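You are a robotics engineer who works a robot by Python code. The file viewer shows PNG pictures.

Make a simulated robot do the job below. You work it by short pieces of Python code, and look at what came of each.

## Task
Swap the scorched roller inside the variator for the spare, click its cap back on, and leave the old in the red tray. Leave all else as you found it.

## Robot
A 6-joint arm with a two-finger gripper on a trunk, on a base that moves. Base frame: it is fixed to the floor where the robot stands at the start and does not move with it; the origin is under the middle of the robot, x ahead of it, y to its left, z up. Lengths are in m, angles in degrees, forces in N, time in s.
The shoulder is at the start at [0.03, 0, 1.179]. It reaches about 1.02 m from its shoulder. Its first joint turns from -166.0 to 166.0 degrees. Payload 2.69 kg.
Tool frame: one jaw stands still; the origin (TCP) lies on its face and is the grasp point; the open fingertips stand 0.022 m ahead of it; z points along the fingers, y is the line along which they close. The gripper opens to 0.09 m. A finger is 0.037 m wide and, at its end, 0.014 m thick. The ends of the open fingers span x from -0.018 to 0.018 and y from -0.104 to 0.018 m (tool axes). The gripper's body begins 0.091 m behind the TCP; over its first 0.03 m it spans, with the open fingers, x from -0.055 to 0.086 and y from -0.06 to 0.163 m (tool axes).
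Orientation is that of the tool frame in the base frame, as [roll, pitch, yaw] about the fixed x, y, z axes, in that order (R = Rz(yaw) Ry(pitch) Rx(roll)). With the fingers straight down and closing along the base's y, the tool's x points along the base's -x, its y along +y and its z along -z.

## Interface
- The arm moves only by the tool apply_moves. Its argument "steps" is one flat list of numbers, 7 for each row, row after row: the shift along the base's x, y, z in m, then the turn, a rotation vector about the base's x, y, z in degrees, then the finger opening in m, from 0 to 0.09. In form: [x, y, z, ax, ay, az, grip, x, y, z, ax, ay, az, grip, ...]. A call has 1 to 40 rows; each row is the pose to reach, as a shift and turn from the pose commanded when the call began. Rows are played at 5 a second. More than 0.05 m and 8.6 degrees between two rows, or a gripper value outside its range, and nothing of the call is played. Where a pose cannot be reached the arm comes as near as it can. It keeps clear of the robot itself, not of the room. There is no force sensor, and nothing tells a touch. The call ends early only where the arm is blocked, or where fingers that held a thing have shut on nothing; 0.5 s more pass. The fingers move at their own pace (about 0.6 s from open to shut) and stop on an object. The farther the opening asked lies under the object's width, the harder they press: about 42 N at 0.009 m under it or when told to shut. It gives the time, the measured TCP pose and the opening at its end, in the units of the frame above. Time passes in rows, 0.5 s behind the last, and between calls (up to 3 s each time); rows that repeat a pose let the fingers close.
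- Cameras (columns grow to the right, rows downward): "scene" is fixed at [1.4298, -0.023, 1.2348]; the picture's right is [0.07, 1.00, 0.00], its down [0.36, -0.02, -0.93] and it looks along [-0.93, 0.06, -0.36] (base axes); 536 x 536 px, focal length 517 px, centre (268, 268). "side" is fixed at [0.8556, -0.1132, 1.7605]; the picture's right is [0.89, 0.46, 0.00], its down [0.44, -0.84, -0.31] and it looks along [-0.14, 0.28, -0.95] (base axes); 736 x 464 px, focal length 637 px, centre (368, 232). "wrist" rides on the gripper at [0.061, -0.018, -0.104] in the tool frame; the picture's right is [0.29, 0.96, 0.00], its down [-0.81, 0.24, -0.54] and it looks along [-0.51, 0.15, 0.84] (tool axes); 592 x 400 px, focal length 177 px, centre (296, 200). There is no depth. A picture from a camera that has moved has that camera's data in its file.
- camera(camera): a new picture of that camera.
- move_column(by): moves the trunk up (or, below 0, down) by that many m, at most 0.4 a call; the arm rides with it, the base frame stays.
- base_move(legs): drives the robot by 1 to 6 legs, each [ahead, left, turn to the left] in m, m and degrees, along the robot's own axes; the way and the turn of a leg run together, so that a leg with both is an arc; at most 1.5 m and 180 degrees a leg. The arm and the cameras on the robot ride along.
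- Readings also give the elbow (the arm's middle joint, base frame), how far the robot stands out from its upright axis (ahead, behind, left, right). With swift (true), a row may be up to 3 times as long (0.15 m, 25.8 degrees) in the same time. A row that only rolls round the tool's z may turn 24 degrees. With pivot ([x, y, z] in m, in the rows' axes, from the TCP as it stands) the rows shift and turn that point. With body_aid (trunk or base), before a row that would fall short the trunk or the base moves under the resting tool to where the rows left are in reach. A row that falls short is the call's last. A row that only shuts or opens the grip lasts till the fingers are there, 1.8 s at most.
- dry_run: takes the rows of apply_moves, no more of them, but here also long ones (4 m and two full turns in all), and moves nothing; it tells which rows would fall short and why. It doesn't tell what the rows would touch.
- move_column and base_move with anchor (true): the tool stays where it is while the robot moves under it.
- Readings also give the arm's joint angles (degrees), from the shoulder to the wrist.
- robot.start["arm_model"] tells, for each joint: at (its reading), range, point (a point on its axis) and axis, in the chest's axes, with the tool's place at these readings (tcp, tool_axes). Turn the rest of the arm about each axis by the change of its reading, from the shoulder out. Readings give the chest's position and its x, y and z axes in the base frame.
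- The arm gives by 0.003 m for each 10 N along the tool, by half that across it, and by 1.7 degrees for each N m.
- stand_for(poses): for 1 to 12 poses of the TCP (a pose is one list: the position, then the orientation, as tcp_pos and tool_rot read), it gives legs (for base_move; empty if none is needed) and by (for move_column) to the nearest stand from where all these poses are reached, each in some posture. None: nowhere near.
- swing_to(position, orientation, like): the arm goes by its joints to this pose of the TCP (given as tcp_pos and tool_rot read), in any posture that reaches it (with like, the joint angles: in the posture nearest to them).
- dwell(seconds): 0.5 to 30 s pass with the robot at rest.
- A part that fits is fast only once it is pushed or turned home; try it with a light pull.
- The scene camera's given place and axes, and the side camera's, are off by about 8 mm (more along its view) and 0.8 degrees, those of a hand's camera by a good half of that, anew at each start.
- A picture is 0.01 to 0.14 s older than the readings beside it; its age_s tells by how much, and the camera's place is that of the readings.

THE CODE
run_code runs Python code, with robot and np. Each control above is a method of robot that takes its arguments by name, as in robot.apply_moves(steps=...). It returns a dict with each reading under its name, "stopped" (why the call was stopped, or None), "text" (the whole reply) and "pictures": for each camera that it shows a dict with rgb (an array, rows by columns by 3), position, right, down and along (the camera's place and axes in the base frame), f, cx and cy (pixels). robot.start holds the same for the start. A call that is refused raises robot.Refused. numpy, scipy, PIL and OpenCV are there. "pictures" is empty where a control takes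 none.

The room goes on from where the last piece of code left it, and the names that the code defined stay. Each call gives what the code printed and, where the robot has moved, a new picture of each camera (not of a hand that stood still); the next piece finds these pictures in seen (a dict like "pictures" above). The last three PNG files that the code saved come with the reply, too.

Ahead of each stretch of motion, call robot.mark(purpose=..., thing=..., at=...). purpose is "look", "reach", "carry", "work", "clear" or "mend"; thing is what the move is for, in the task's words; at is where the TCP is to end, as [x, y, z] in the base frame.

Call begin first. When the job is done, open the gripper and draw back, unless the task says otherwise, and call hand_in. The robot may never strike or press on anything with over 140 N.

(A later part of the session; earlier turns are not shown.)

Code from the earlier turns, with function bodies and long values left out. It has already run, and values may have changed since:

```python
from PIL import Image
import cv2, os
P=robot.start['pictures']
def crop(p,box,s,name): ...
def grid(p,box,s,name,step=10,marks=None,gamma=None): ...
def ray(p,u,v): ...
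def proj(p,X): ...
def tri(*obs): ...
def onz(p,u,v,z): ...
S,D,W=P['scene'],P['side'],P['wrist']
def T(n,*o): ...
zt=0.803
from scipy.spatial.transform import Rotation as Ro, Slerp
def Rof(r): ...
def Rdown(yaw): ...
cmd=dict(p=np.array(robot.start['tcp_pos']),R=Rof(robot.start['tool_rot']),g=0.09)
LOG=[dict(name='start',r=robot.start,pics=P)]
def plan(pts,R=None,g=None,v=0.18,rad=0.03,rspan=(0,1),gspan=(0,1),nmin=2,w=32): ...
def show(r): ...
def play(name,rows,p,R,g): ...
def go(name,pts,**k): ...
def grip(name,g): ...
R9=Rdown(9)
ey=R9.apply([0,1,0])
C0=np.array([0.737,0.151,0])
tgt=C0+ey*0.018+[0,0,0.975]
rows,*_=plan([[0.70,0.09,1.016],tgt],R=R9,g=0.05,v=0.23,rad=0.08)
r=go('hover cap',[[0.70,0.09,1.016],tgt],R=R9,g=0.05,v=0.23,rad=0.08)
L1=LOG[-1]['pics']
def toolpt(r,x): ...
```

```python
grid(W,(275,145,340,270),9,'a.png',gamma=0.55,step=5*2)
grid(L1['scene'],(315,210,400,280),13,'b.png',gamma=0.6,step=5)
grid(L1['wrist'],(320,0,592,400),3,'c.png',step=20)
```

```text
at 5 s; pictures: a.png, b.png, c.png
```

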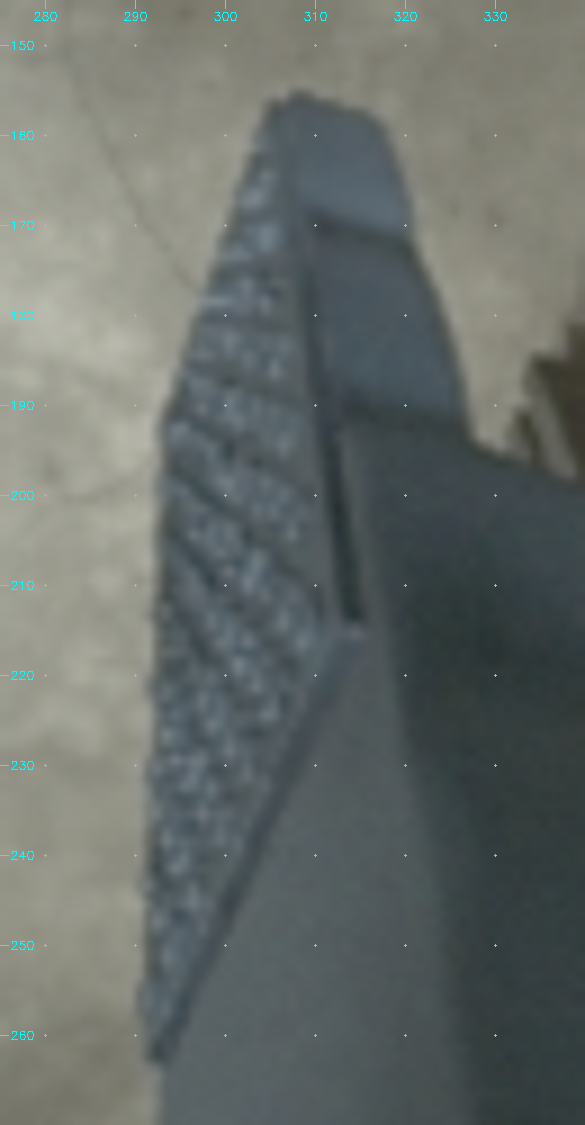

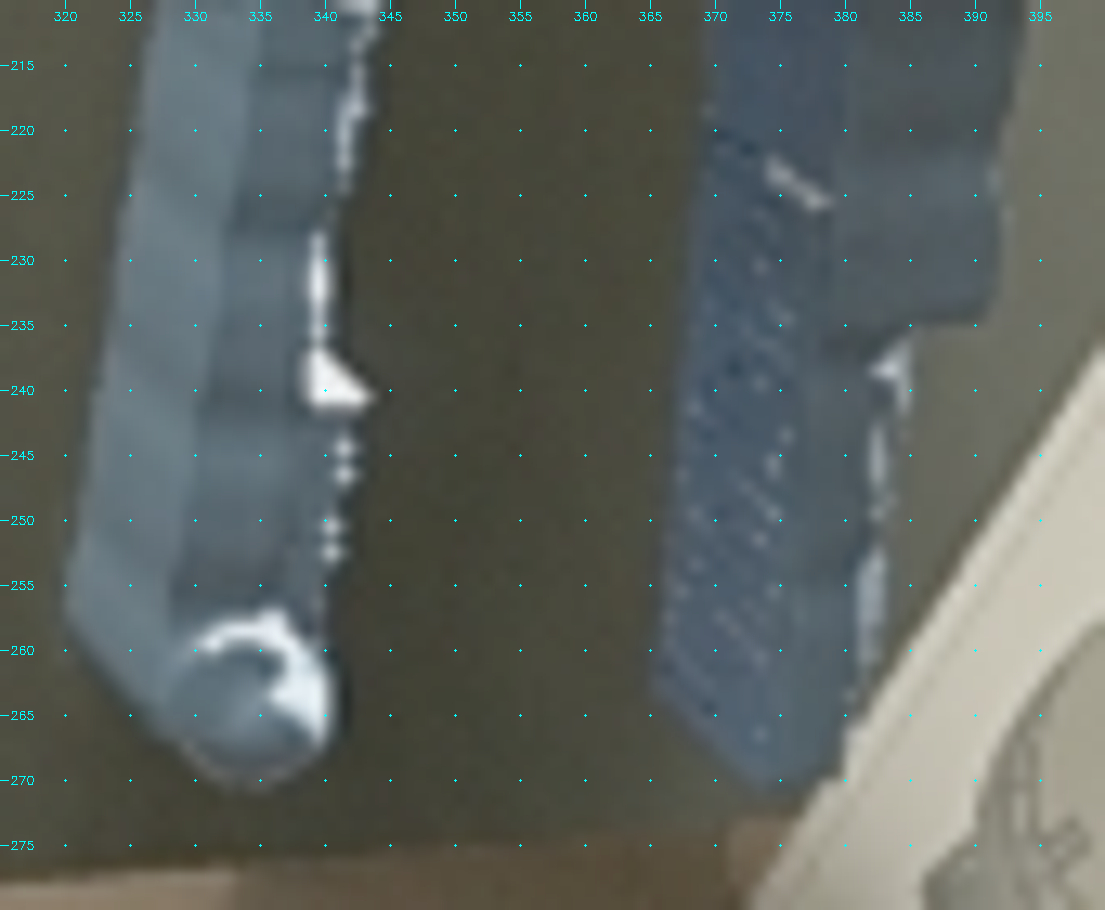

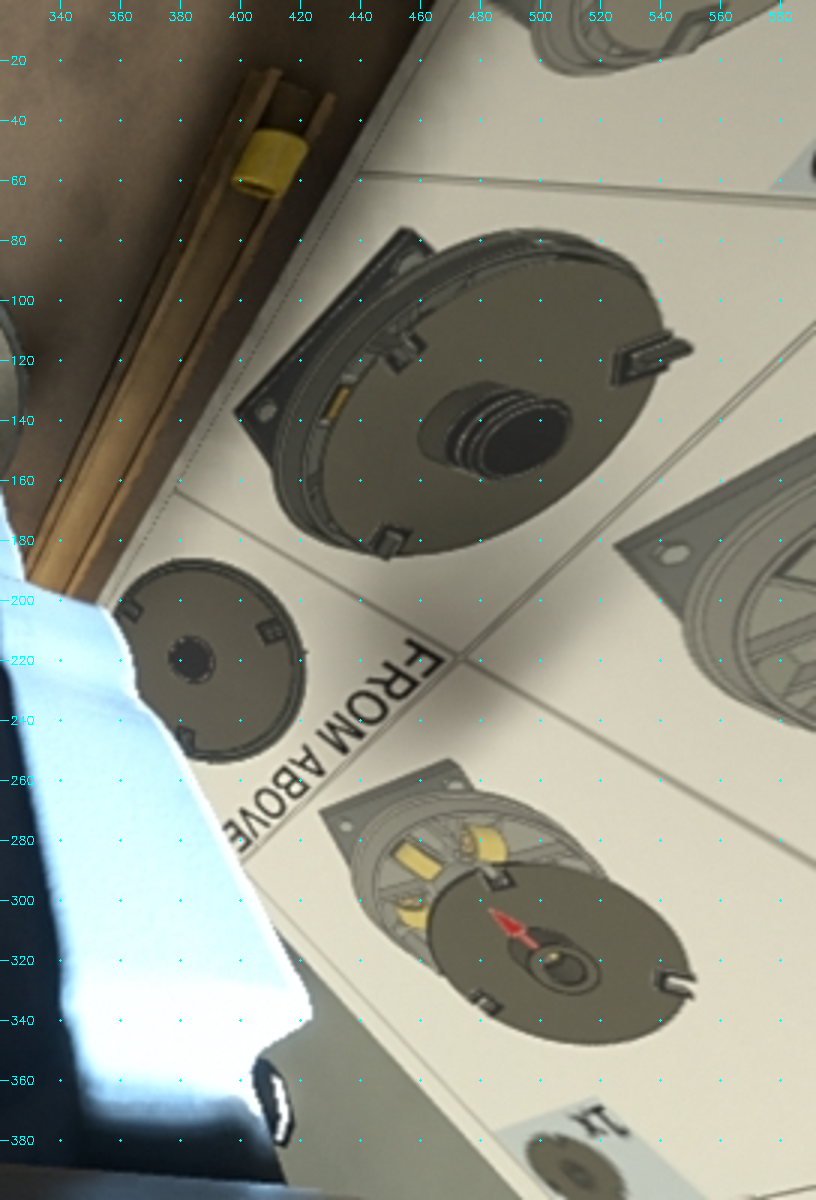

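```python
from scipy.optimize import least_squares
from scipy.ndimage import map_coordinates, gaussian_filter
def gray(p): return np.asarray(p['rgb']).astype(np.float32).mean(2)
def warp(p,o,a,b,na,nb,res,col=False):
    A,B=np.meshgrid(np.arange(na)*res,np.arange(nb)*res)
    X=o+A[...,None]*a+B[...,None]*b
    uv=(proj(p,X)-0.5).astype(np.float32)
    src=np.asarray(p['rgb']).astype(np.uint8) if col else gray(p)
    return cv2.remap(src,uv[...,0],uv[...,1],cv2.INTER_CUBIC)
bo=np.array([0.449,0.262,0.806]);ba=np.array([np.cos(np.radians(8.9)),np.sin(np.radians(8.9)),0]);bn=np.array([-ba[1],ba[0],0])
bb=bn*np.sin(np.radians(30))+np.array([0,0,np.cos(np.radians(30))])
V=[(0,'side'),(0,'scene'),(0,'wrist'),(1,'wrist')]
ws=[warp(LOG[i]['pics'][c],bo,ba,bb,430,320,0.001) for i,c in V]
Image.fromarray(np.clip(np.vstack([np.hstack([w[::-1] for w in ws[:2]]),np.hstack([w[::-1] for w in ws[2:]])]),0,255).astype(np.uint8)).resize((1290,960)).save('a.png')
```

```text
at 5 s; pictures: a.png
```

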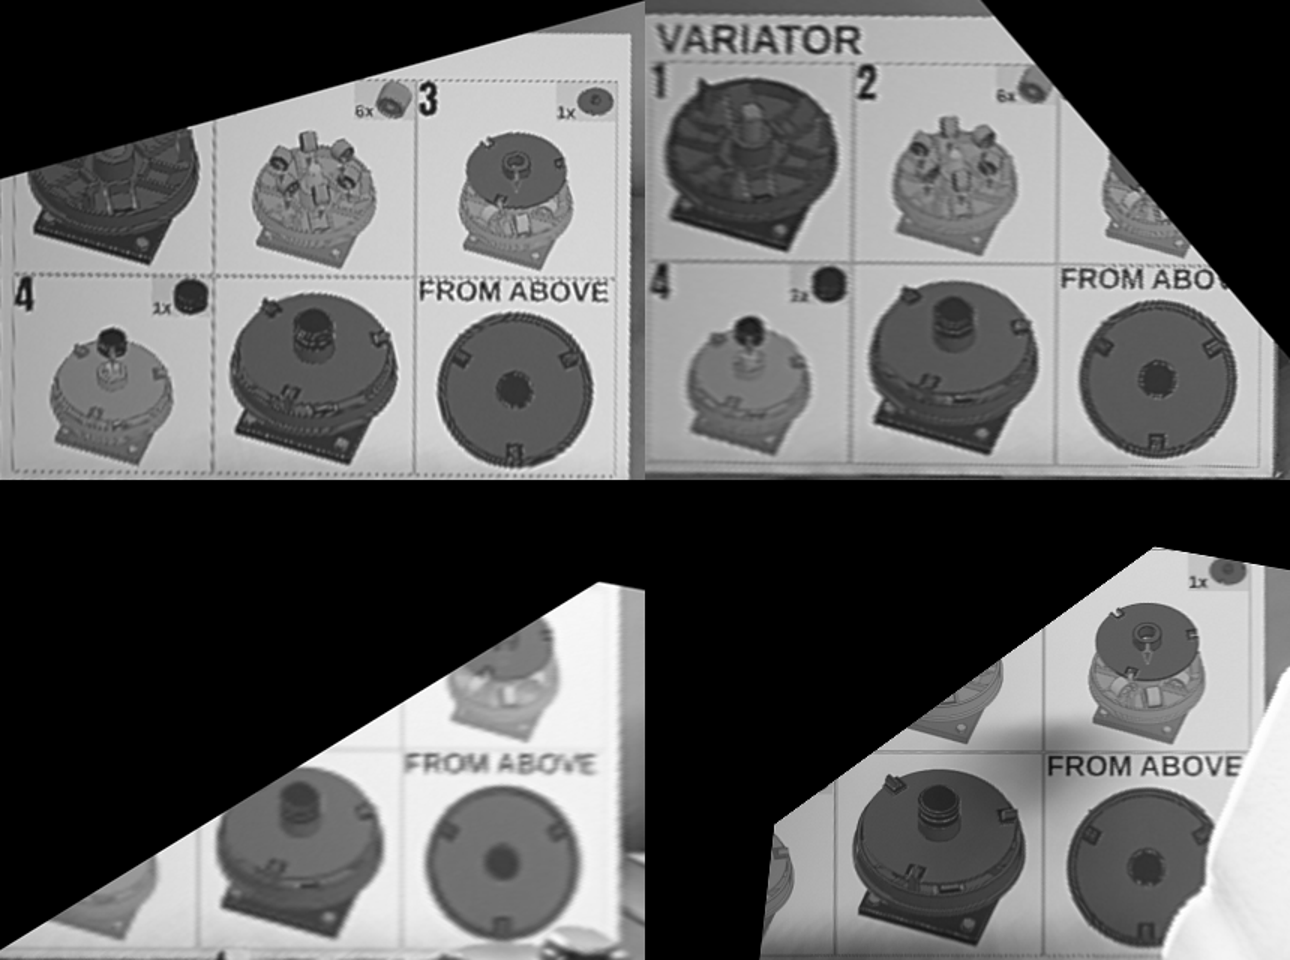

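```python
OBS={}   # name -> {(i,cam):(u,v,sigma)}
def add(n,i,c,u,v,s=0.5): OBS.setdefault(n,{})[(i,c)]=(u,v,s)
feat=[(112,343),(191,297),(139,452),(315,323),(343,448),(250,425),(270,308),(380,338),(290,393),(514,388),(462,357),(570,358),(440,291),(520,291),(590,291),(345,256),(535,258),(516,165),(487,143),(595,101),(145,252),(393,101),(300,170),(470,243),(25,295)]
feat=[(x/1.5,319-y/1.5) for x,y in feat]
CAL={'scene':np.zeros(6),'side':np.zeros(6),'wrist':np.zeros(6)};PE={}
def pose(i,pe=None):
    r=LOG[i]['r'];e=(PE if pe is None else pe).get(i,np.zeros(6))
    return np.array(r['tcp_pos'])+e[:3],Ro.from_rotvec(e[3:])*Rof(r['tool_rot'])
_R=Rof(robot.start['tool_rot'])
ms=[]
for i in (0,1):
    p=LOG[i]['pics']['wrist'];t,Rr=pose(i)
    ms.append((Rr.inv().apply(p['position']-t),Rr.inv()*Ro.from_matrix(np.c_[p['right'],p['down'],p['along']])))
print([m[0] for m in ms],(ms[0][1]*ms[1][1].inv()).as_rotvec(degrees=True))
MP=(ms[0][0]+ms[1][0])/2;MR=Ro.concatenate([m[1] for m in ms]).mean()
def pose(i,pe=None):
    p=LOG[i]['pics']['wrist'];e=(PE if pe is None else pe).get(i,np.zeros(6))
    Rr=Ro.from_matrix(np.c_[p['right'],p['down'],p['along']])*MR.inv()
    return np.array(LOG[i]['r']['tcp_pos'])+e[:3],Ro.from_rotvec(e[3:])*Rr
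def cam(i,c,cal=None,pe=None):
    if i<0:i+=len(LOG)
    p=dict(LOG[i]['pics'][c]);k=(CAL if cal is None else cal)[c]
    if c=='wrist':
        t,Rr=pose(i,pe);pos=t+Rr.apply(MP+k[:3]);M=(Rr*Ro.from_rotvec(k[3:])*MR).as_matrix()
    else:
        pos=p['position']+k[:3];M=(Ro.from_rotvec(k[3:])*Ro.from_matrix(np.c_[p['right'],p['down'],p['along']])).as_matrix()
    p.update(position=pos,right=M[:,0],down=M[:,1],along=M[:,2]);return p
def match_board(i,c,thr=0.85,sr=14,h=13):
    ref=cam(0,'side');p=cam(i,c)
    o=bo-0.03*ba-0.03*bb
    A=gaussian_filter(warp(ref,o,ba,bb,490,380,0.001),1.0);B=gaussian_filter(warp(p,o,ba,bb,490,380,0.001),1.2)
    H,Wd=gray(p).shape;n=0
    for k,uv0 in enumerate(FUV):
        oo,d=ray(ref,*uv0);nn=np.cross(ba,bb);X=oo+d*((o-oo)@nn)/(d@nn)
        fx,fy=(X-o)@ba*1000,(X-o)@bb*1000;x,y=int(round(fx)),int(round(fy))
        t=A[y-h:y+h+1,x-h:x+h+1];s=B[y-h-sr:y+h+sr+1,x-h-sr:x+h+sr+1]
        m=cv2.matchTemplate(s,t,cv2.TM_CCOEFF_NORMED);j,l=np.unravel_index(m.argmax(),m.shape)
        OBS.get('b%d'%k,{}).pop((i,c),None)
        if m.max()<thr or j in(0,2*sr) or l in(0,2*sr): continue
        dy=0.5*(m[j-1,l]-m[j+1,l])/(m[j-1,l]-2*m[j,l]+m[j+1,l]);dx=0.5*(m[j,l-1]-m[j,l+1])/(m[j,l-1]-2*m[j,l]+m[j,l+1])
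        X=o+ba*(fx+l-sr+dx)/1000+bb*(fy+j-sr+dy)/1000
        cs=proj(p,np.array([X+ba*a*h/1000+bb*b*h/1000 for a in(-1,1) for b in(-1,1)]))
        if cs.min()<0 or cs[:,0].max()>Wd or cs[:,1].max()>H: continue
        u,v=proj(p,X);sc=np.ptp(cs,axis=0).max()/(2*h)
        add('b%d'%k,i,c,u,v,max(0.25,0.25*sc));add('b%d'%k,0,'side',*uv0,0.25);n+=1
    return n
FUV=[proj(D,bo+ba*x/1000+bb*y/1000) for x,y in feat]
print([match_board(i,c) for i,c in V[1:]])
for n,l in {'cap':[(0,'scene',352.3,306),(0,'side',381.8,230.3),(0,'wrist',470.5,300.3),(1,'wrist',276.2,144.6)],
 'basec':[(0,'scene',331,380.5),(0,'side',398.6,284),(0,'wrist',420,275)],
 'spare':[(0,'scene',387.7,309.8),(0,'side',333.8,157),(0,'wrist',523.5,245.7),(1,'wrist',409.8,54.5)],
 'tray1':[(0,'scene',320,392),(0,'side',426.5,316),(1,'wrist',215,174.5)][:2],
 'tray2':[(0,'scene',399,381.5),(0,'side',449.7,245),(1,'wrist',286,197)],
 'tray3':[(0,'scene',340.5,431),(0,'side',479,333),(1,'wrist',211.8,218)],
 'tabc':[(0,'scene',223,286),(0,'side',150,269),(0,'wrist',472,135.5)],
 'fin1':[(0,'scene',318,324.3),(0,'side',370.3,268),(1,'wrist',230.3,124.6)],
 'fin2':[(0,'scene',380.5,333.5),(0,'side',416.3,229),(1,'wrist',289.3,181)],
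 'fin3':[(0,'side',358.4,210.1),(1,'wrist',313,104)],
 }.items():
    for o in l: add(n,*o,0.8 if n[:3] in('tra','tab','bas') else 0.5)
# tool points: name -> (sign of x, which z)
TOBS=[('tip+',0,'wrist',304.7,156.5),('tip-',0,'wrist',292.8,192),('top+',0,'wrist',311.5,215),('top-',0,'wrist',290.7,262.5),
      ('tip+',1,'scene',364.8,263.3),('tip-',1,'scene',373,271),('top+',1,'scene',368.7,219.5),('top-',1,'scene',377.5,226),('tip-',0,'scene',49.3,206.7)]
TP=np.array([0.016,0.02,-0.045]);PT={}
def BA(verbose=True):
    global TP
    names=[n for n in OBS if len(OBS[n])>=2]
    views=sorted({k for n in names for k in OBS[n]}|{(o[1],o[2]) for o in TOBS})
    pi=sorted({i for i,c in views if c=='wrist'}|{o[1] for o in TOBS})
    X0=np.array([tri(*[(cam(i,c),u,v) for (i,c),(u,v,s) in OBS[n].items()])[0] for n in names])
    x0=np.r_[CAL['scene'],CAL['side'],CAL['wrist'],TP,np.concatenate([PE.get(i,np.zeros(6)) for i in pi]),X0.ravel()]
    per={v:([j for j,n in enumerate(names) if v in OBS[n]],np.array([OBS[n][v] for n in names if v in OBS[n]])) for v in views}
    def un(x): return dict(scene=x[:6],side=x[6:12],wrist=x[12:18]),x[18:21],{i:x[21+6*k:27+6*k] for k,i in enumerate(pi)},x[21+6*len(pi):].reshape(-1,3)
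    cache={}
    def res(x):
        cal,tp,pe,X=un(x);key=x[:21+6*len(pi)].tobytes()
        if cache.get('k')!=key:
            cs={v:cam(*v,cal,pe) for v in views};o2=[]
            for n,i,c,u,v in TOBS:
                t,Rr=pose(i,pe);q=[tp[0]*(1 if n[-1]=='+' else -1),0,tp[1] if n[:3]=='tip' else tp[2]]
                o2.append((proj(cs[(i,c)],t+Rr.apply(q))-[u,v])/0.6)
            for c,sp,sr in(('scene',0.007,0.6),('side',0.007,0.6),('wrist',0.004,0.35)): o2+= [cal[c][:3]/sp,cal[c][3:]/np.radians(sr)]
            o2.append((tp-[0.017,0.0215,-0.045])/[0.002,0.001,0.02])
            for i in pi:o2+=[pe[i][:3]/0.0004,pe[i][3:]/np.radians(0.12)]
            cache.update(k=key,cs=cs,o2=np.concatenate(o2))
        cs=cache['cs'];out=[]
        for v in views:
            idx,o=per[v]
            if idx: out.append(((proj(cs[v],X[idx])-o[:,:2])/o[:,2:]).ravel())
        return np.concatenate(out+[cache['o2']])
    s=least_squares(res,x0,loss='soft_l1',f_scale=2,x_scale=0.001,max_nfev=40)
    cal,tp,pe,X=un(s.x);CAL.update(cal);PE.update(pe);TP=tp;PT.update(dict(zip(names,X)))
    cov=np.linalg.inv(s.jac.T@s.jac);sd=np.sqrt(np.diag(cov))
    print('rms',np.sqrt(np.mean(s.fun**2)),'TP',tp,sd[18:21])
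    for k,c in enumerate(('scene','side','wrist')): print(c,np.round(cal[c][:3]*1000,1),np.round(np.degrees(cal[c][3:]),2),'sd',np.round(sd[6*k:6*k+3]*1000,1),np.round(np.degrees(sd[6*k+3:6*k+6]),2))
    for i in pi: print('pose',i,np.round(pe[i][:3]*1000,1),np.round(np.degrees(pe[i][3:]),2))
    sX=sd[21+6*len(pi):].reshape(-1,3)
    for j,n in enumerate(names):
        e={k:np.round(proj(cam(*k),X[j])-o[:2],1) for k,o in OBS[n].items()};mx=max(np.abs(v).max() for v in e.values())
        if (n[0]!='b' or n=='basec') and verbose or mx>1.5: print(n,X[j],np.round(sX[j]*1000,1),'maxres',mx)
    for n,i,c,u,v in TOBS:
        t,Rr=pose(i);q=[tp[0]*(1 if n[-1]=='+' else -1),0,tp[1] if n[:3]=='tip' else tp[2]]
        if verbose: print(n,i,c,np.round(proj(cam(i,c),t+Rr.apply(q))-[u,v],1))
BA()
```

```text
[array([ 0.0603, -0.018 , -0.1031]), array([ 0.0629, -0.0168, -0.1039])] [0.1218 0.083  0.0483]
[19, 13, 16]
rms 0.4617291226940423 TP [ 0.0146  0.0212 -0.045 ] [0.0002 0.001  0.0011]
scene [-10.9  -1.9  -7.2] [ 0.12 -0.27  0.09] sd [1.9 2.1 3. ] [0.14 0.21 0.14]
side [-2.6 -4.5  3.2] [-0.02 -0.22  0.1 ] sd [3.5 3.5 2.6] [0.21 0.22 0.15]
wrist [-9.3  0.   5. ] [-0.11 -0.23  0.17] sd [0.5 0.3 1.2] [0.14 0.2  0.13]
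pose 0 [ 0. -0.  0.] [-0.07 -0.01 -0.01]
pose 1 [ 0.   0.1 -0. ] [ 0.08  0.01 -0.02]
cap [0.7392 0.1465 0.8943] [0.7 0.6 1.4] maxres 0.4
basec [0.7903 0.1098 0.8014] [1.4 1.1 1.8] maxres 0.4
spare [0.6039 0.2446 0.8198] [1.  0.9 1.7] maxres 0.2
tray1 [0.8508 0.0816 0.8249] [1.6 1.3 2.1] maxres 1.0
tray2 [0.8331 0.195  0.8245] [1.2 1.  1.8] maxres 0.7
tray3 [0.9302 0.0937 0.8254] [1.2 1.1 1.8] maxres 0.6
tabc [ 0.4355 -0.0501  0.7987] [1.4 1.3 2.1] maxres 0.7
fin1 [0.7478 0.0947 0.871 ] [0.8 0.7 1.4] maxres 0.4
fin2 [0.781  0.1793 0.8711] [0.8 0.7 1.4] maxres 0.2
fin3 [0.692  0.1645 0.8757] [0.8 0.9 3.5] maxres 0.0
tip+ 0 wrist [-0.4 -0. ]
tip- 0 wrist [-0.1 -0.4]
top+ 0 wrist [-0.  -0.3]
top- 0 wrist [-0.1  0.4]
tip+ 1 scene [0.6 0.1]
tip- 1 scene [ 0.5 -0.4]
top+ 1 scene [0.2 0.5]
top- 1 scene [-0.  -0.1]
tip- 0 scene [0.3 0.1]
at 5 s; pictures: none, as the robot has not moved
```

```python
def circ(c,rad,z,n=90,a0=0,a1=360):
    t=np.radians(np.linspace(a0,a1,n));return np.c_[c[0]+rad*np.cos(t),c[1]+rad*np.sin(t),np.full(n,z)]
C=np.array([0.7394,0.1464,0])
s=cam(1,'scene')
vd=(s['position']-C)*[1,1,0];vd/=np.linalg.norm(vd)
def zat(p,X,v):
    zs=np.linspace(0.78,1.05,2701);uv=proj(p,np.c_[np.full(len(zs),X[0]),np.full(len(zs),X[1]),zs]);return round(zs[np.abs(uv[:,1]-v).argmin()],4)
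print('cap bottom',zat(s,C+vd*0.0145,320.6),'hub bottom',zat(s,C+vd*0.014,328.3),'plate front',zat(s,C+vd*0.055,343.2),'plate back',zat(s,C-vd*0.055,308),'rim',zat(s,C+vd*0.06,349))
M=np.r_[circ(C,0.0145,0.893,40),circ(C,0.0145,0.8775,25,-100,80),circ(C,0.0142,0.8655,25,-100,80),circ(C,0.055,0.8655,120)]
grid(s,(300,290,410,390),10,'a.png',marks=proj(s,M))
w=cam(1,'wrist');grid(w,(215,65,340,195),8,'b.png',marks=proj(w,M))
d=cam(0,'side');grid(d,(330,190,435,295),10,'c.png',marks=proj(d,M))
```

```text
cap bottom 0.8784 hub bottom 0.8654 plate front 0.8635 plate back 0.8655 rim 0.8571
at 5 s; pictures: a.png, b.png, c.png
```

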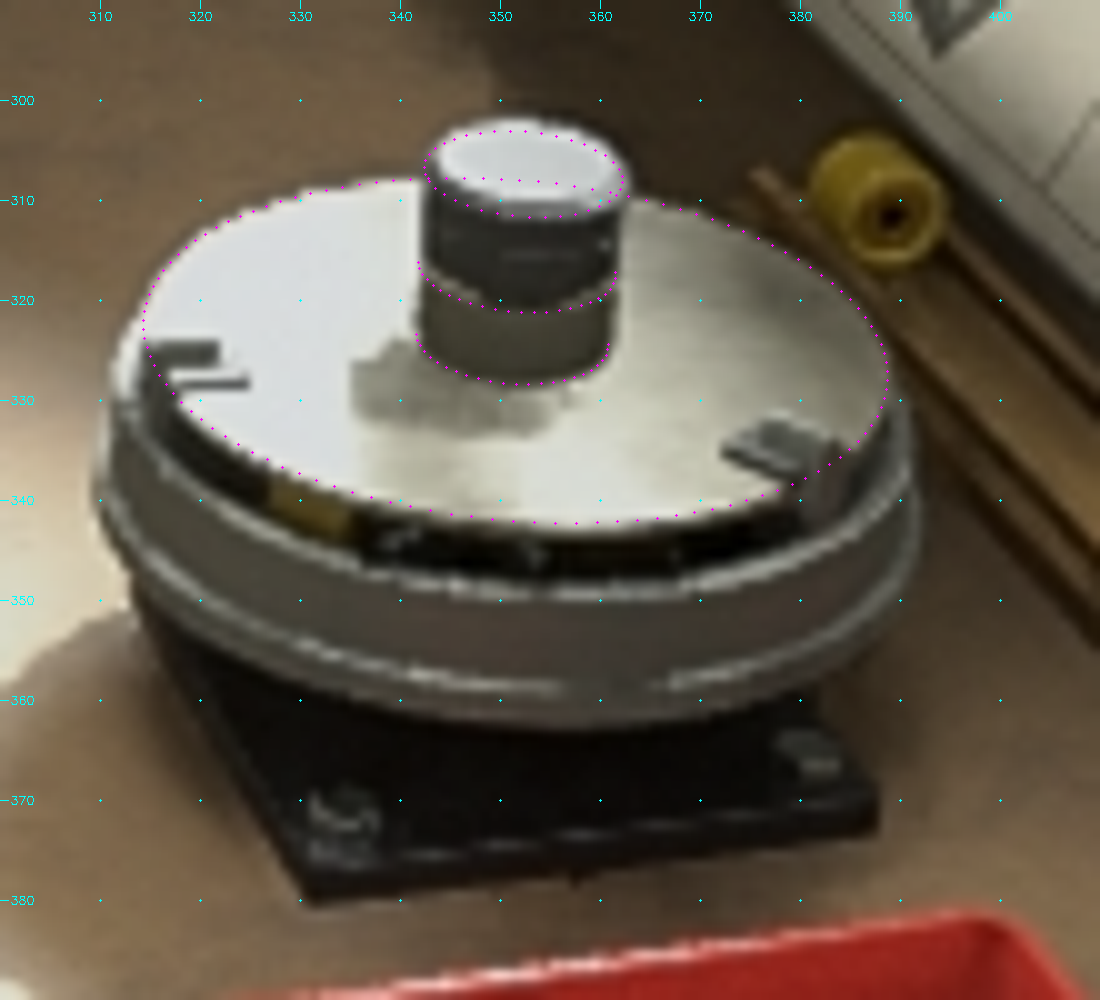

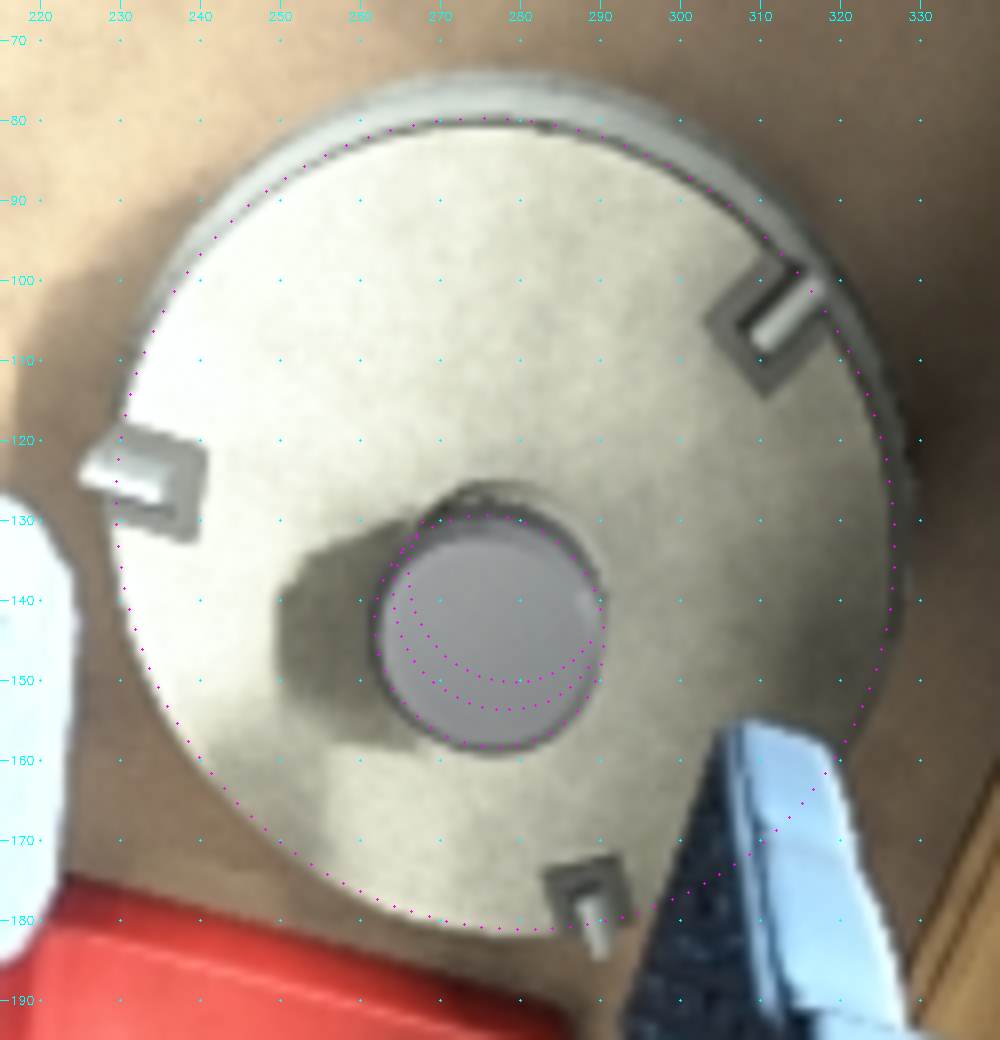

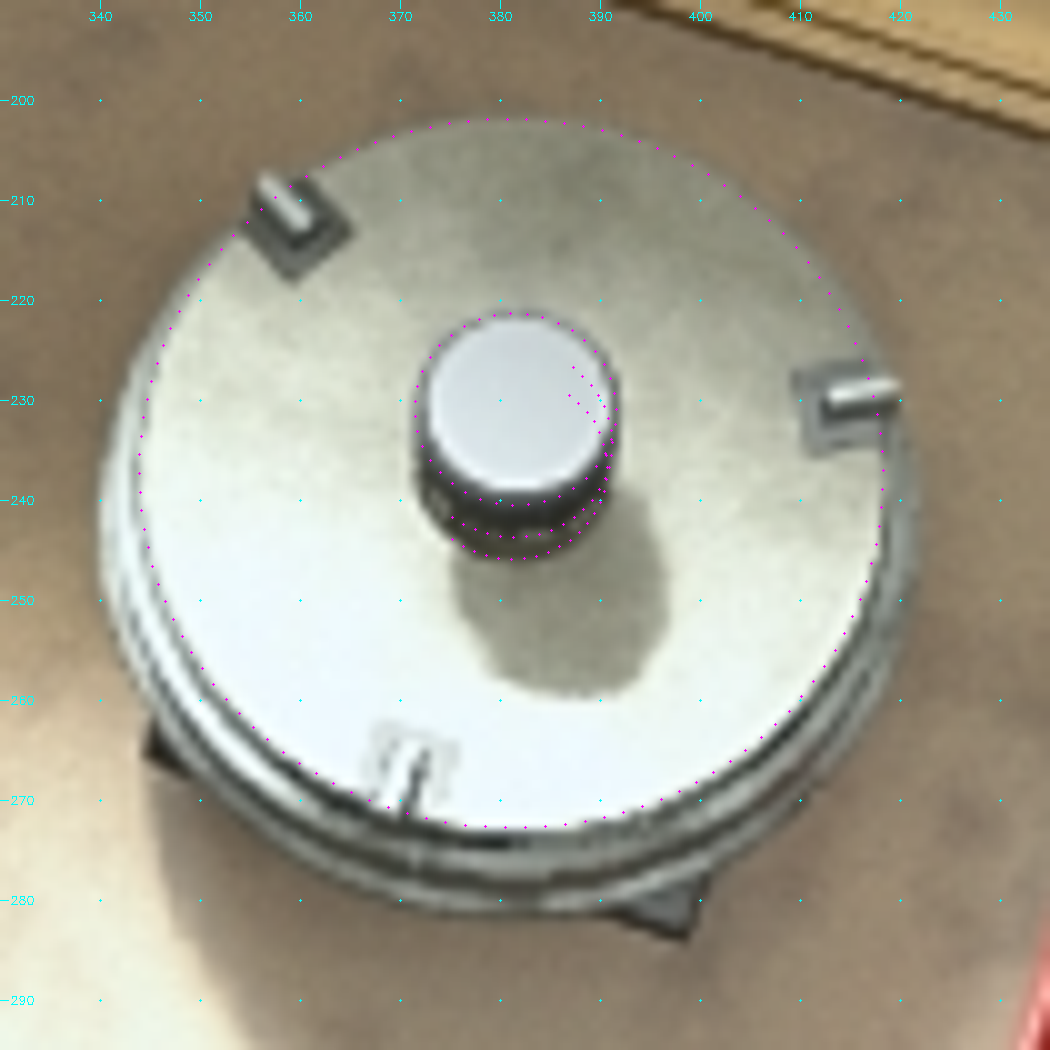

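```python
C=np.array([0.7396,0.1462,0])
tgt=C+ey*0.0175+[-0.0004,0,0.9008]
robot.mark(purpose='reach',thing='variator cap',at=[float(x) for x in tgt])
r=go('at cap',[tgt+[0,0,0.035],tgt],g=0.043,v=0.08,rad=0.02,gspan=(0,0.6))
i=len(LOG)-1
def mcheck(i):
    p=LOG[i]['pics']['wrist'];t,Rr=pose(i,{});print('mount',Rr.inv().apply(p['position']-t))
mcheck(i)
M=np.r_[circ(C,0.015,0.893,40),circ(C,0.015,0.8785,40),circ(C,0.055,0.865,120)]
def fing(i):
    t,Rr=pose(i if i>=0 else i+len(LOG));return t+Rr.apply([[x,0,TP[1]] for x in np.linspace(-TP[0],TP[0],7)])
s=cam(i,'scene');grid(s,(300,260,410,360),10,'a.png',marks=proj(s,fing(i)))
w=cam(i,'wrist');grid(w,(180,65,360,245),6,'b.png',marks=proj(w,M))
```

```text
stopped None | tcp [0.7362, 0.1641, 0.9023] rot [180.0, 0.1, -170.9] w 0.0421 | cmd [0.7365 0.1635 0.9008] err mm [-0.3  0.6  1.5] rot err [ 0.02 -0.1   0.1 ] | q [-13.0, 65.0, 0.0, 58.2, 0.0, 56.5, 4.0]
mount [ 0.0609 -0.0184 -0.1031]
at 7 s; pictures: scene, wrist, side, a.png, b.png
```

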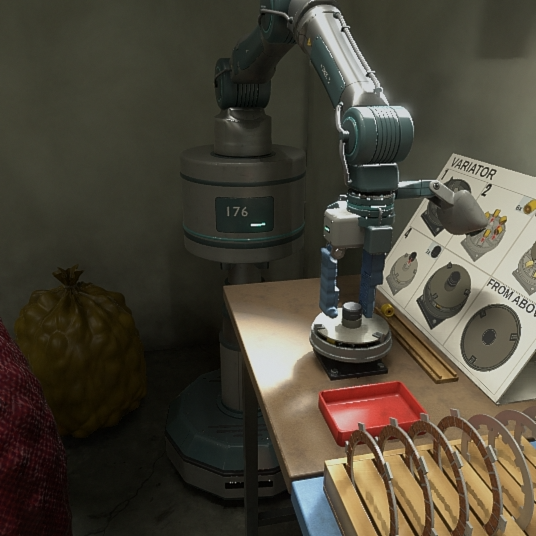

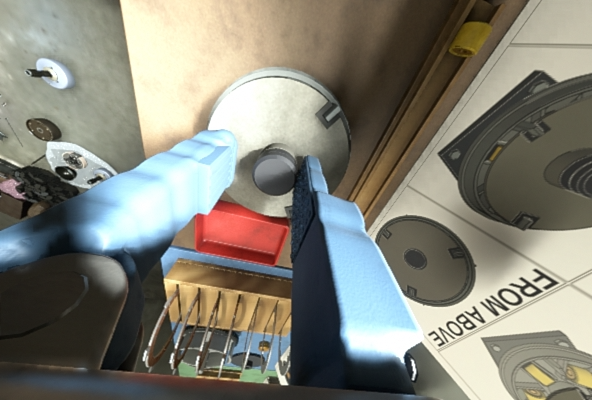

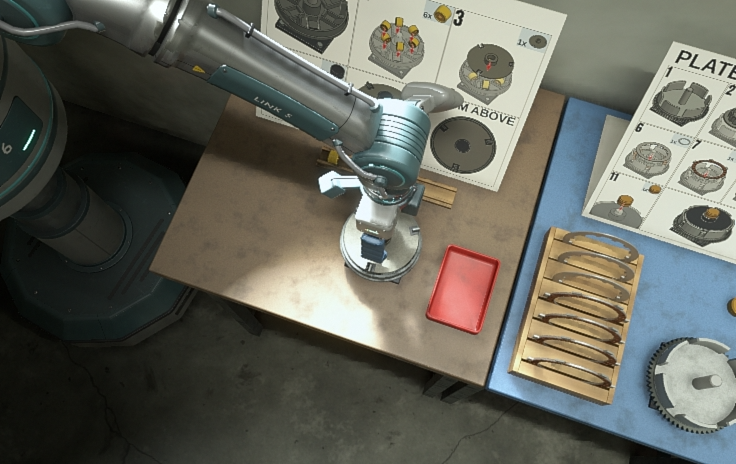

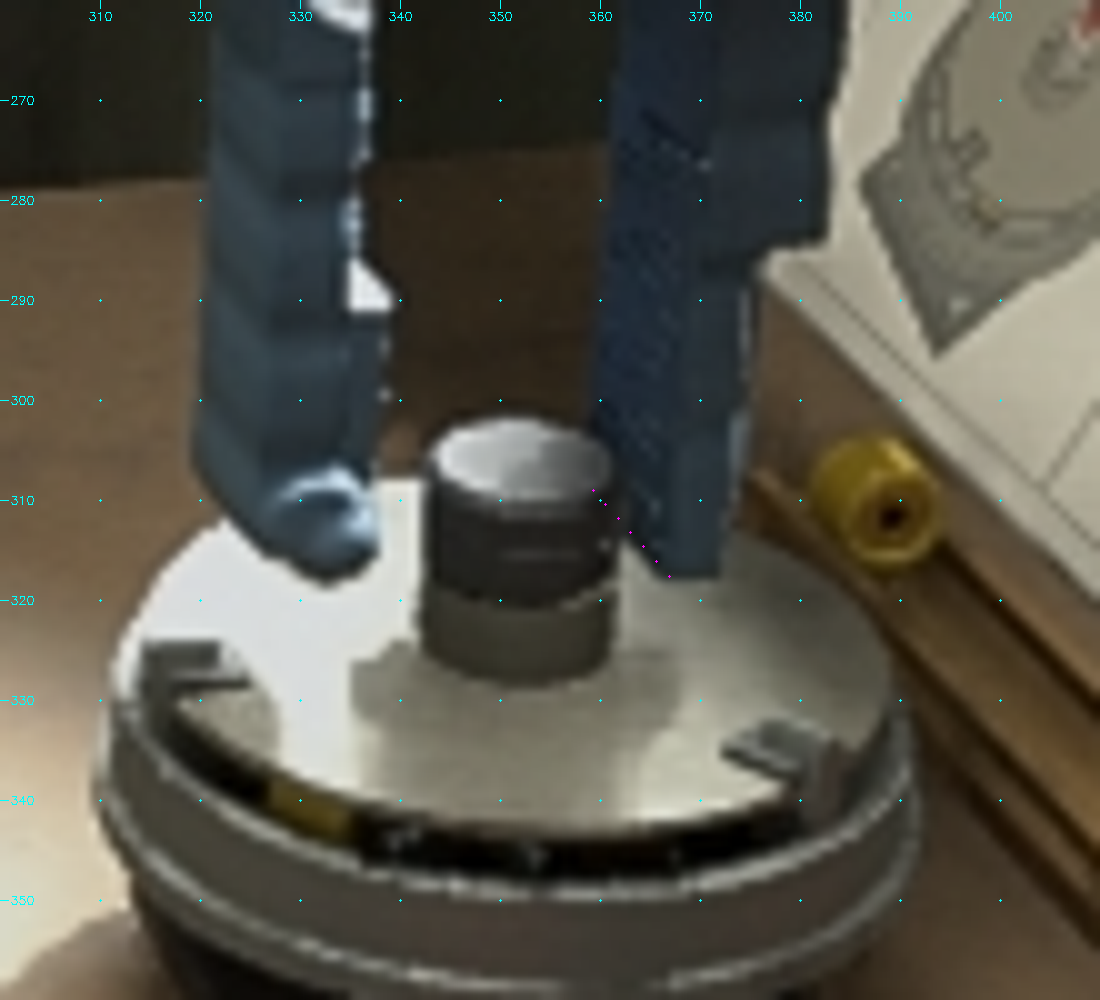

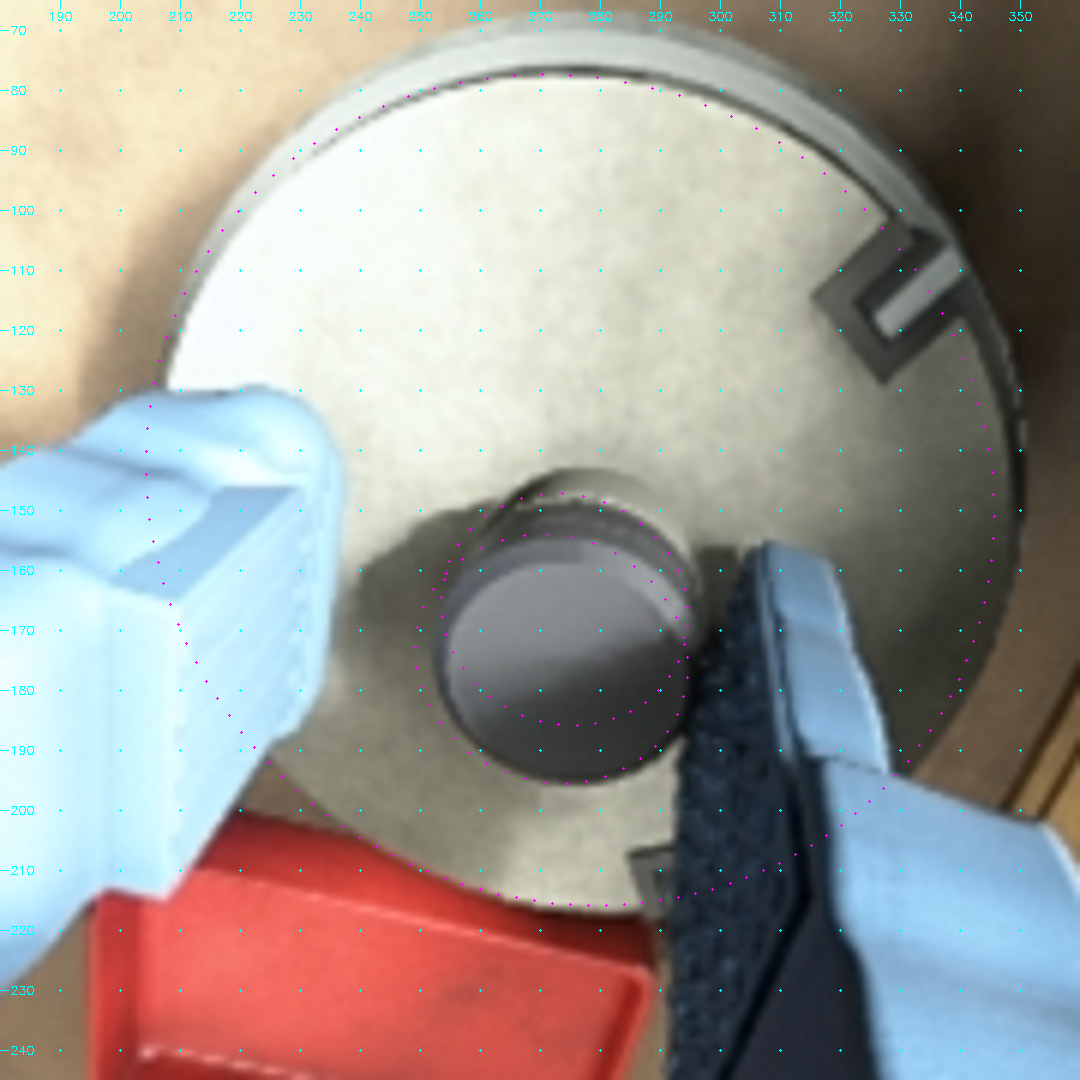

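```python
MP=np.array([0.061,-0.018,-0.104])
def pose0(i):
    p=LOG[i]['pics']['wrist'];r=LOG[i]['r']
    Rc=Ro.from_matrix(np.c_[p['right'],p['down'],p['along']])*MR.inv()
    Rr=Ro.concatenate([Rc,Rof(r['tool_rot'])]).mean()
    return (np.array(r['tcp_pos'])+p['position']-Rr.apply(MP))/2,Rr
_pc={}
def pose(i,pe=None):
    if i<0:i+=len(LOG)
    if i not in _pc:_pc[i]=pose0(i)
    t,Rr=_pc[i];e=(PE if pe is None else pe).get(i,np.zeros(6))
    return t+e[:3],Ro.from_rotvec(e[3:])*Rr
import inspect
for i in range(3):
    p=LOG[i]['pics']['wrist'];Rc=Ro.from_matrix(np.c_[p['right'],p['down'],p['along']])*MR.inv()
    print(LOG[i]['r']['tcp_pos'],p['position']-Rc.apply(MP),LOG[i].get('cmd',{}).get('p'),Rc.as_euler('xyz',degrees=True),LOG[i]['r']['tool_rot'])
q=robot.camera(camera='wrist');print(q['text']);print(q['pictures']['wrist']['position'],seen['wrist']['position'],LOG[2]['pics']['wrist']['position'])
print(match_board(2,'wrist'))
add('cap',2,'wrist',274.4,177);add('fin3',2,'wrist',333.2,114);add('spare',2,'wrist',469.5,39,1)
TOBS.append(('tip-',2,'scene',366,317.7))
BA()
t,Rr=pose(2);print('cap in tool',Rr.inv().apply(PT['cap']-t))
```

```text
[0.5056, -0.3446, 1.0163] [ 0.5063 -0.3448  1.0154] None [179.9609  -0.1416 179.9759] [179.9, -0.1, 180.0]
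[0.7348, 0.1685, 0.976] [0.7328 0.1695 0.9759] [0.7342 0.1688 0.975 ] [-179.6609   -0.0586 -170.8756] [-179.6, -0.1, -170.9]
[0.7362, 0.1641, 0.9023] [0.7363 0.1637 0.9014] [0.7365 0.1635 0.9008] [-179.9957    0.0496 -171.0124] [180.0, 0.1, -170.9]
taken
[0.6788 0.1364 1.0053] [0.6788 0.1364 1.0053] [0.6788 0.1364 1.0053]
11
rms 1.164361319373081 TP [ 0.0146  0.0211 -0.0449] [0.0002 0.001  0.0011]
scene [-11.   -0.   -6.4] [ 0.17 -0.33  0.2 ] sd [1.8 2.1 2.8] [0.13 0.2  0.13]
side [-2.1 -5.   3.1] [ 0.08 -0.18  0.24] sd [3.4 3.4 2.6] [0.21 0.21 0.14]
wrist [-9.   0.5  5.7] [-0.15 -0.17  0.06] sd [0.5 0.3 1.2] [0.13 0.18 0.13]
pose 0 [-0. -0.  0.] [-0.07 -0.03  0.03]
pose 1 [0.1 0.5 0.1] [ 0.15 -0.    0.02]
pose 2 [-0.  -0.4 -0.1] [-0.03  0.04 -0.05]
b7 [0.6905 0.3435 0.8902] [0.7 0.8 1.3] maxres 4.7
b11 [0.8169 0.3567 0.8801] [0.8 0.8 1.3] maxres 4.9
cap [0.7385 0.1474 0.8943] [0.5 0.5 1.3] maxres 0.5
basec [0.7896 0.111  0.8011] [1.3 1.  1.8] maxres 0.4
spare [0.6025 0.2455 0.8194] [0.8 0.8 1.6] maxres 0.5
tray1 [0.8502 0.0828 0.8247] [1.5 1.2 2. ] maxres 1.0
tray2 [0.8321 0.1964 0.8242] [1.1 1.  1.7] maxres 0.8
tray3 [0.9295 0.0952 0.825 ] [1.1 1.  1.7] maxres 0.6
tabc [ 0.4349 -0.0498  0.7981] [1.3 1.3 2.1] maxres 0.7
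fin1 [0.7471 0.0958 0.8707] [0.7 0.6 1.3] maxres 0.4
fin2 [0.7801 0.1805 0.8708] [0.7 0.6 1.4] maxres 0.2
fin3 [0.6908 0.1659 0.8755] [0.5 0.8 3.5] maxres 0.5
tip+ 0 wrist [-0.4  0. ]
tip- 0 wrist [-0.2 -0.4]
top+ 0 wrist [ 0.1 -0.2]
top- 0 wrist [-0.   0.4]
tip+ 1 scene [ 0.5 -0. ]
tip- 1 scene [ 0.4 -0.5]
top+ 1 scene [0.2 0.5]
top- 1 scene [-0.1 -0.1]
tip- 0 scene [0.2 0. ]
tip- 2 scene [-0.1  0.4]
cap in tool [ 0.0003 -0.0163  0.0075]
at 7 s; pictures: none, as the robot has not moved
```

```python
OBS['b7'].pop((2,'wrist'),None);OBS['b11'].pop((2,'wrist'),None)
d=-ey*0.0017+[0,0,-0.0006]
tgt=cmd['p']+d
robot.mark(purpose='reach',thing='variator cap',at=[float(x) for x in tgt])
r=play('grip cap',[[*d,0,0,0,0.034],[*d,0,0,0,0.018],[*d,0,0,0,0.018]],tgt,cmd['R'],0.018)
CAPG=dict(cmd);iCAPG=len(LOG)-1
print(pose(-1)[0])
s=cam(-1,'scene');grid(s,(300,260,410,360),10,'a.png',marks=proj(s,fing(-1)))
w=cam(-1,'wrist');grid(w,(180,65,360,245),6,'b.png')
```

```text
stopped None | tcp [0.7358, 0.161, 0.9014] rot [180.0, 0.1, -170.9] w 0.0279 | cmd [0.7367 0.1618 0.9002] err mm [-0.9 -0.8  1.2] rot err [ 0.02 -0.1   0.1 ] | q [-12.9, 65.0, 0.0, 58.1, 0.0, 56.5, 3.8]
[0.7368 0.1612 0.9015]
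at 8 s; pictures: scene, wrist, side, a.png, b.png
```

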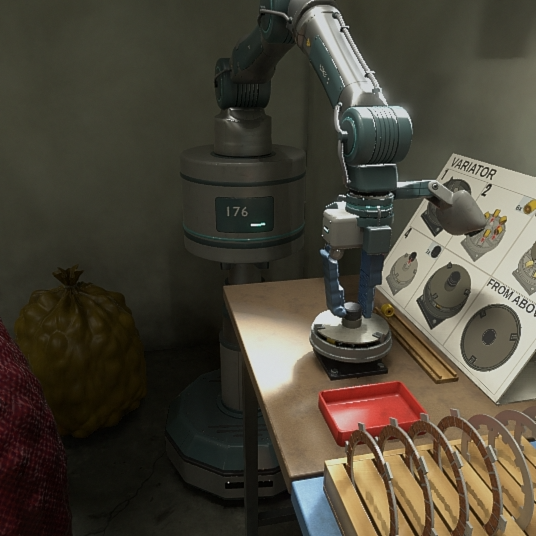

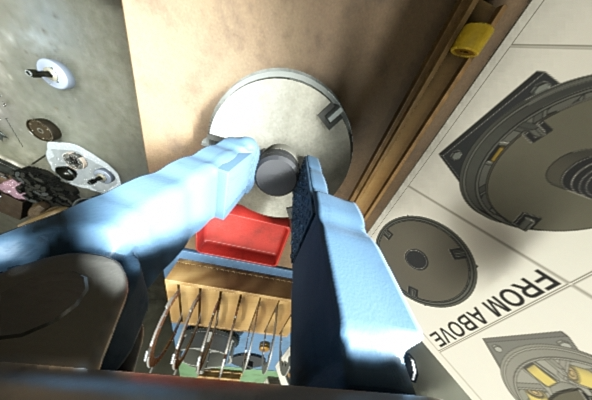

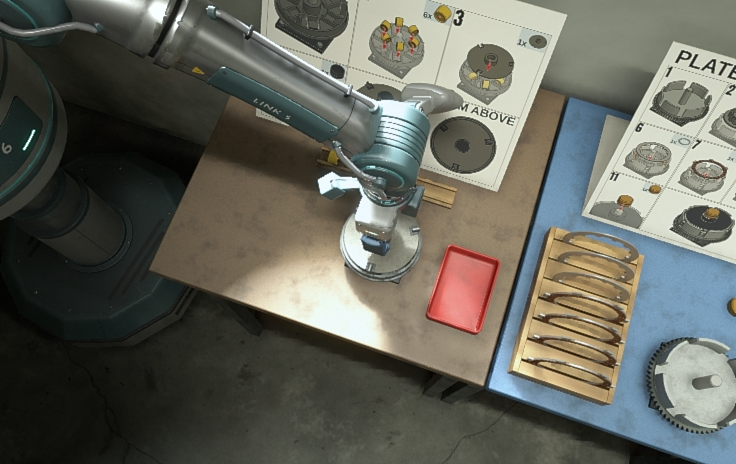

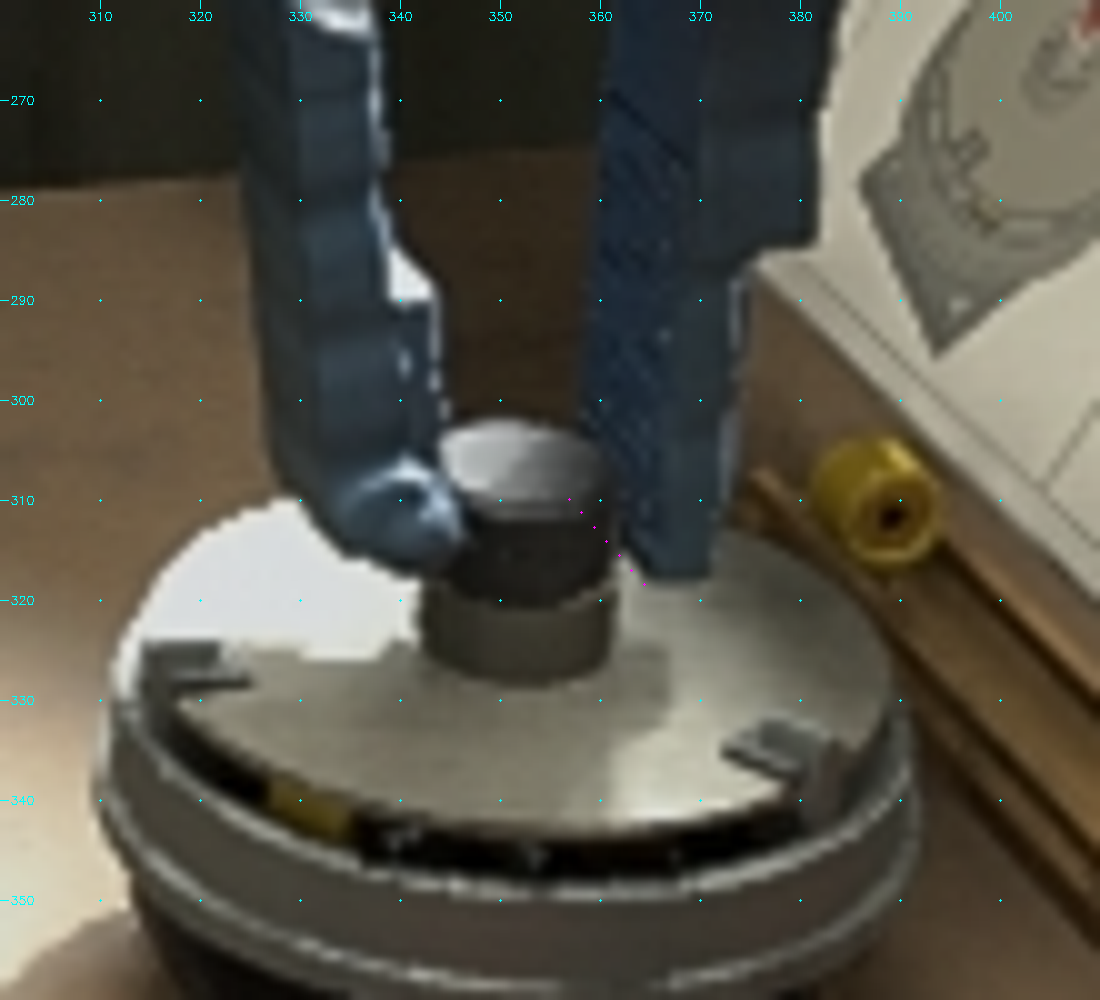

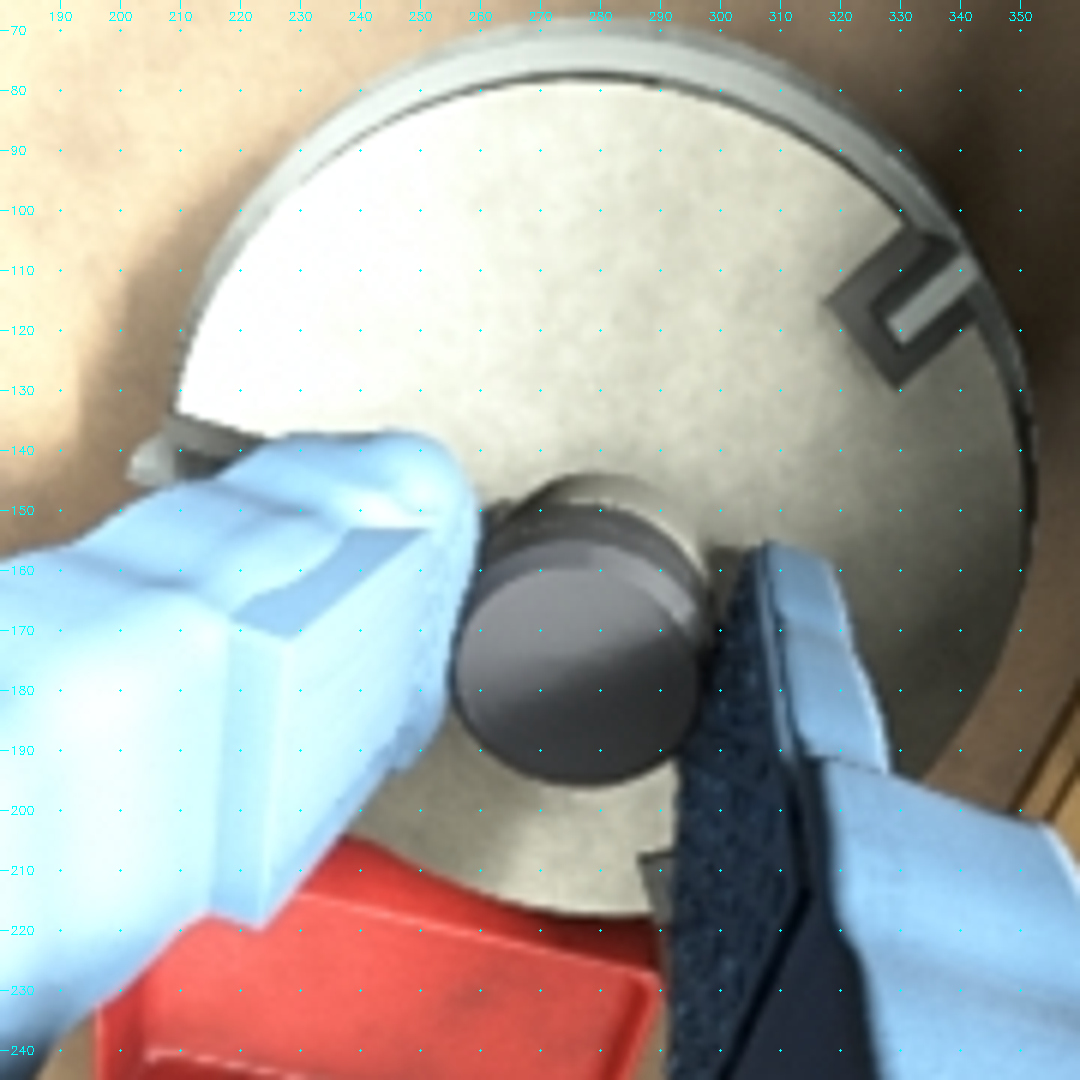

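```python
tgt=cmd['p']+[0,0,0.032]
robot.mark(purpose='work',thing='variator cap',at=[float(x) for x in tgt])
r=go('pull cap',[tgt],v=0.03)
print(pose(-1)[0])
s=cam(-1,'scene');grid(s,(300,260,410,360),10,'a.png',marks=proj(s,fing(-1)))
w=cam(-1,'wrist');grid(w,(180,65,360,245),6,'b.png')
```

```text
stopped None | tcp [0.7383, 0.1621, 0.9322] rot [180.0, 0.1, -170.9] w 0.0279 | cmd [0.7367 0.1618 0.9322] err mm [1.6 0.3 0. ] rot err [ 0.02 -0.1   0.1 ] | q [-12.9, 62.4, 0.0, 58.3, 0.0, 58.9, 3.9]
[0.7376 0.1623 0.9327]
at 10 s; pictures: scene, wrist, side, a.png, b.png
```

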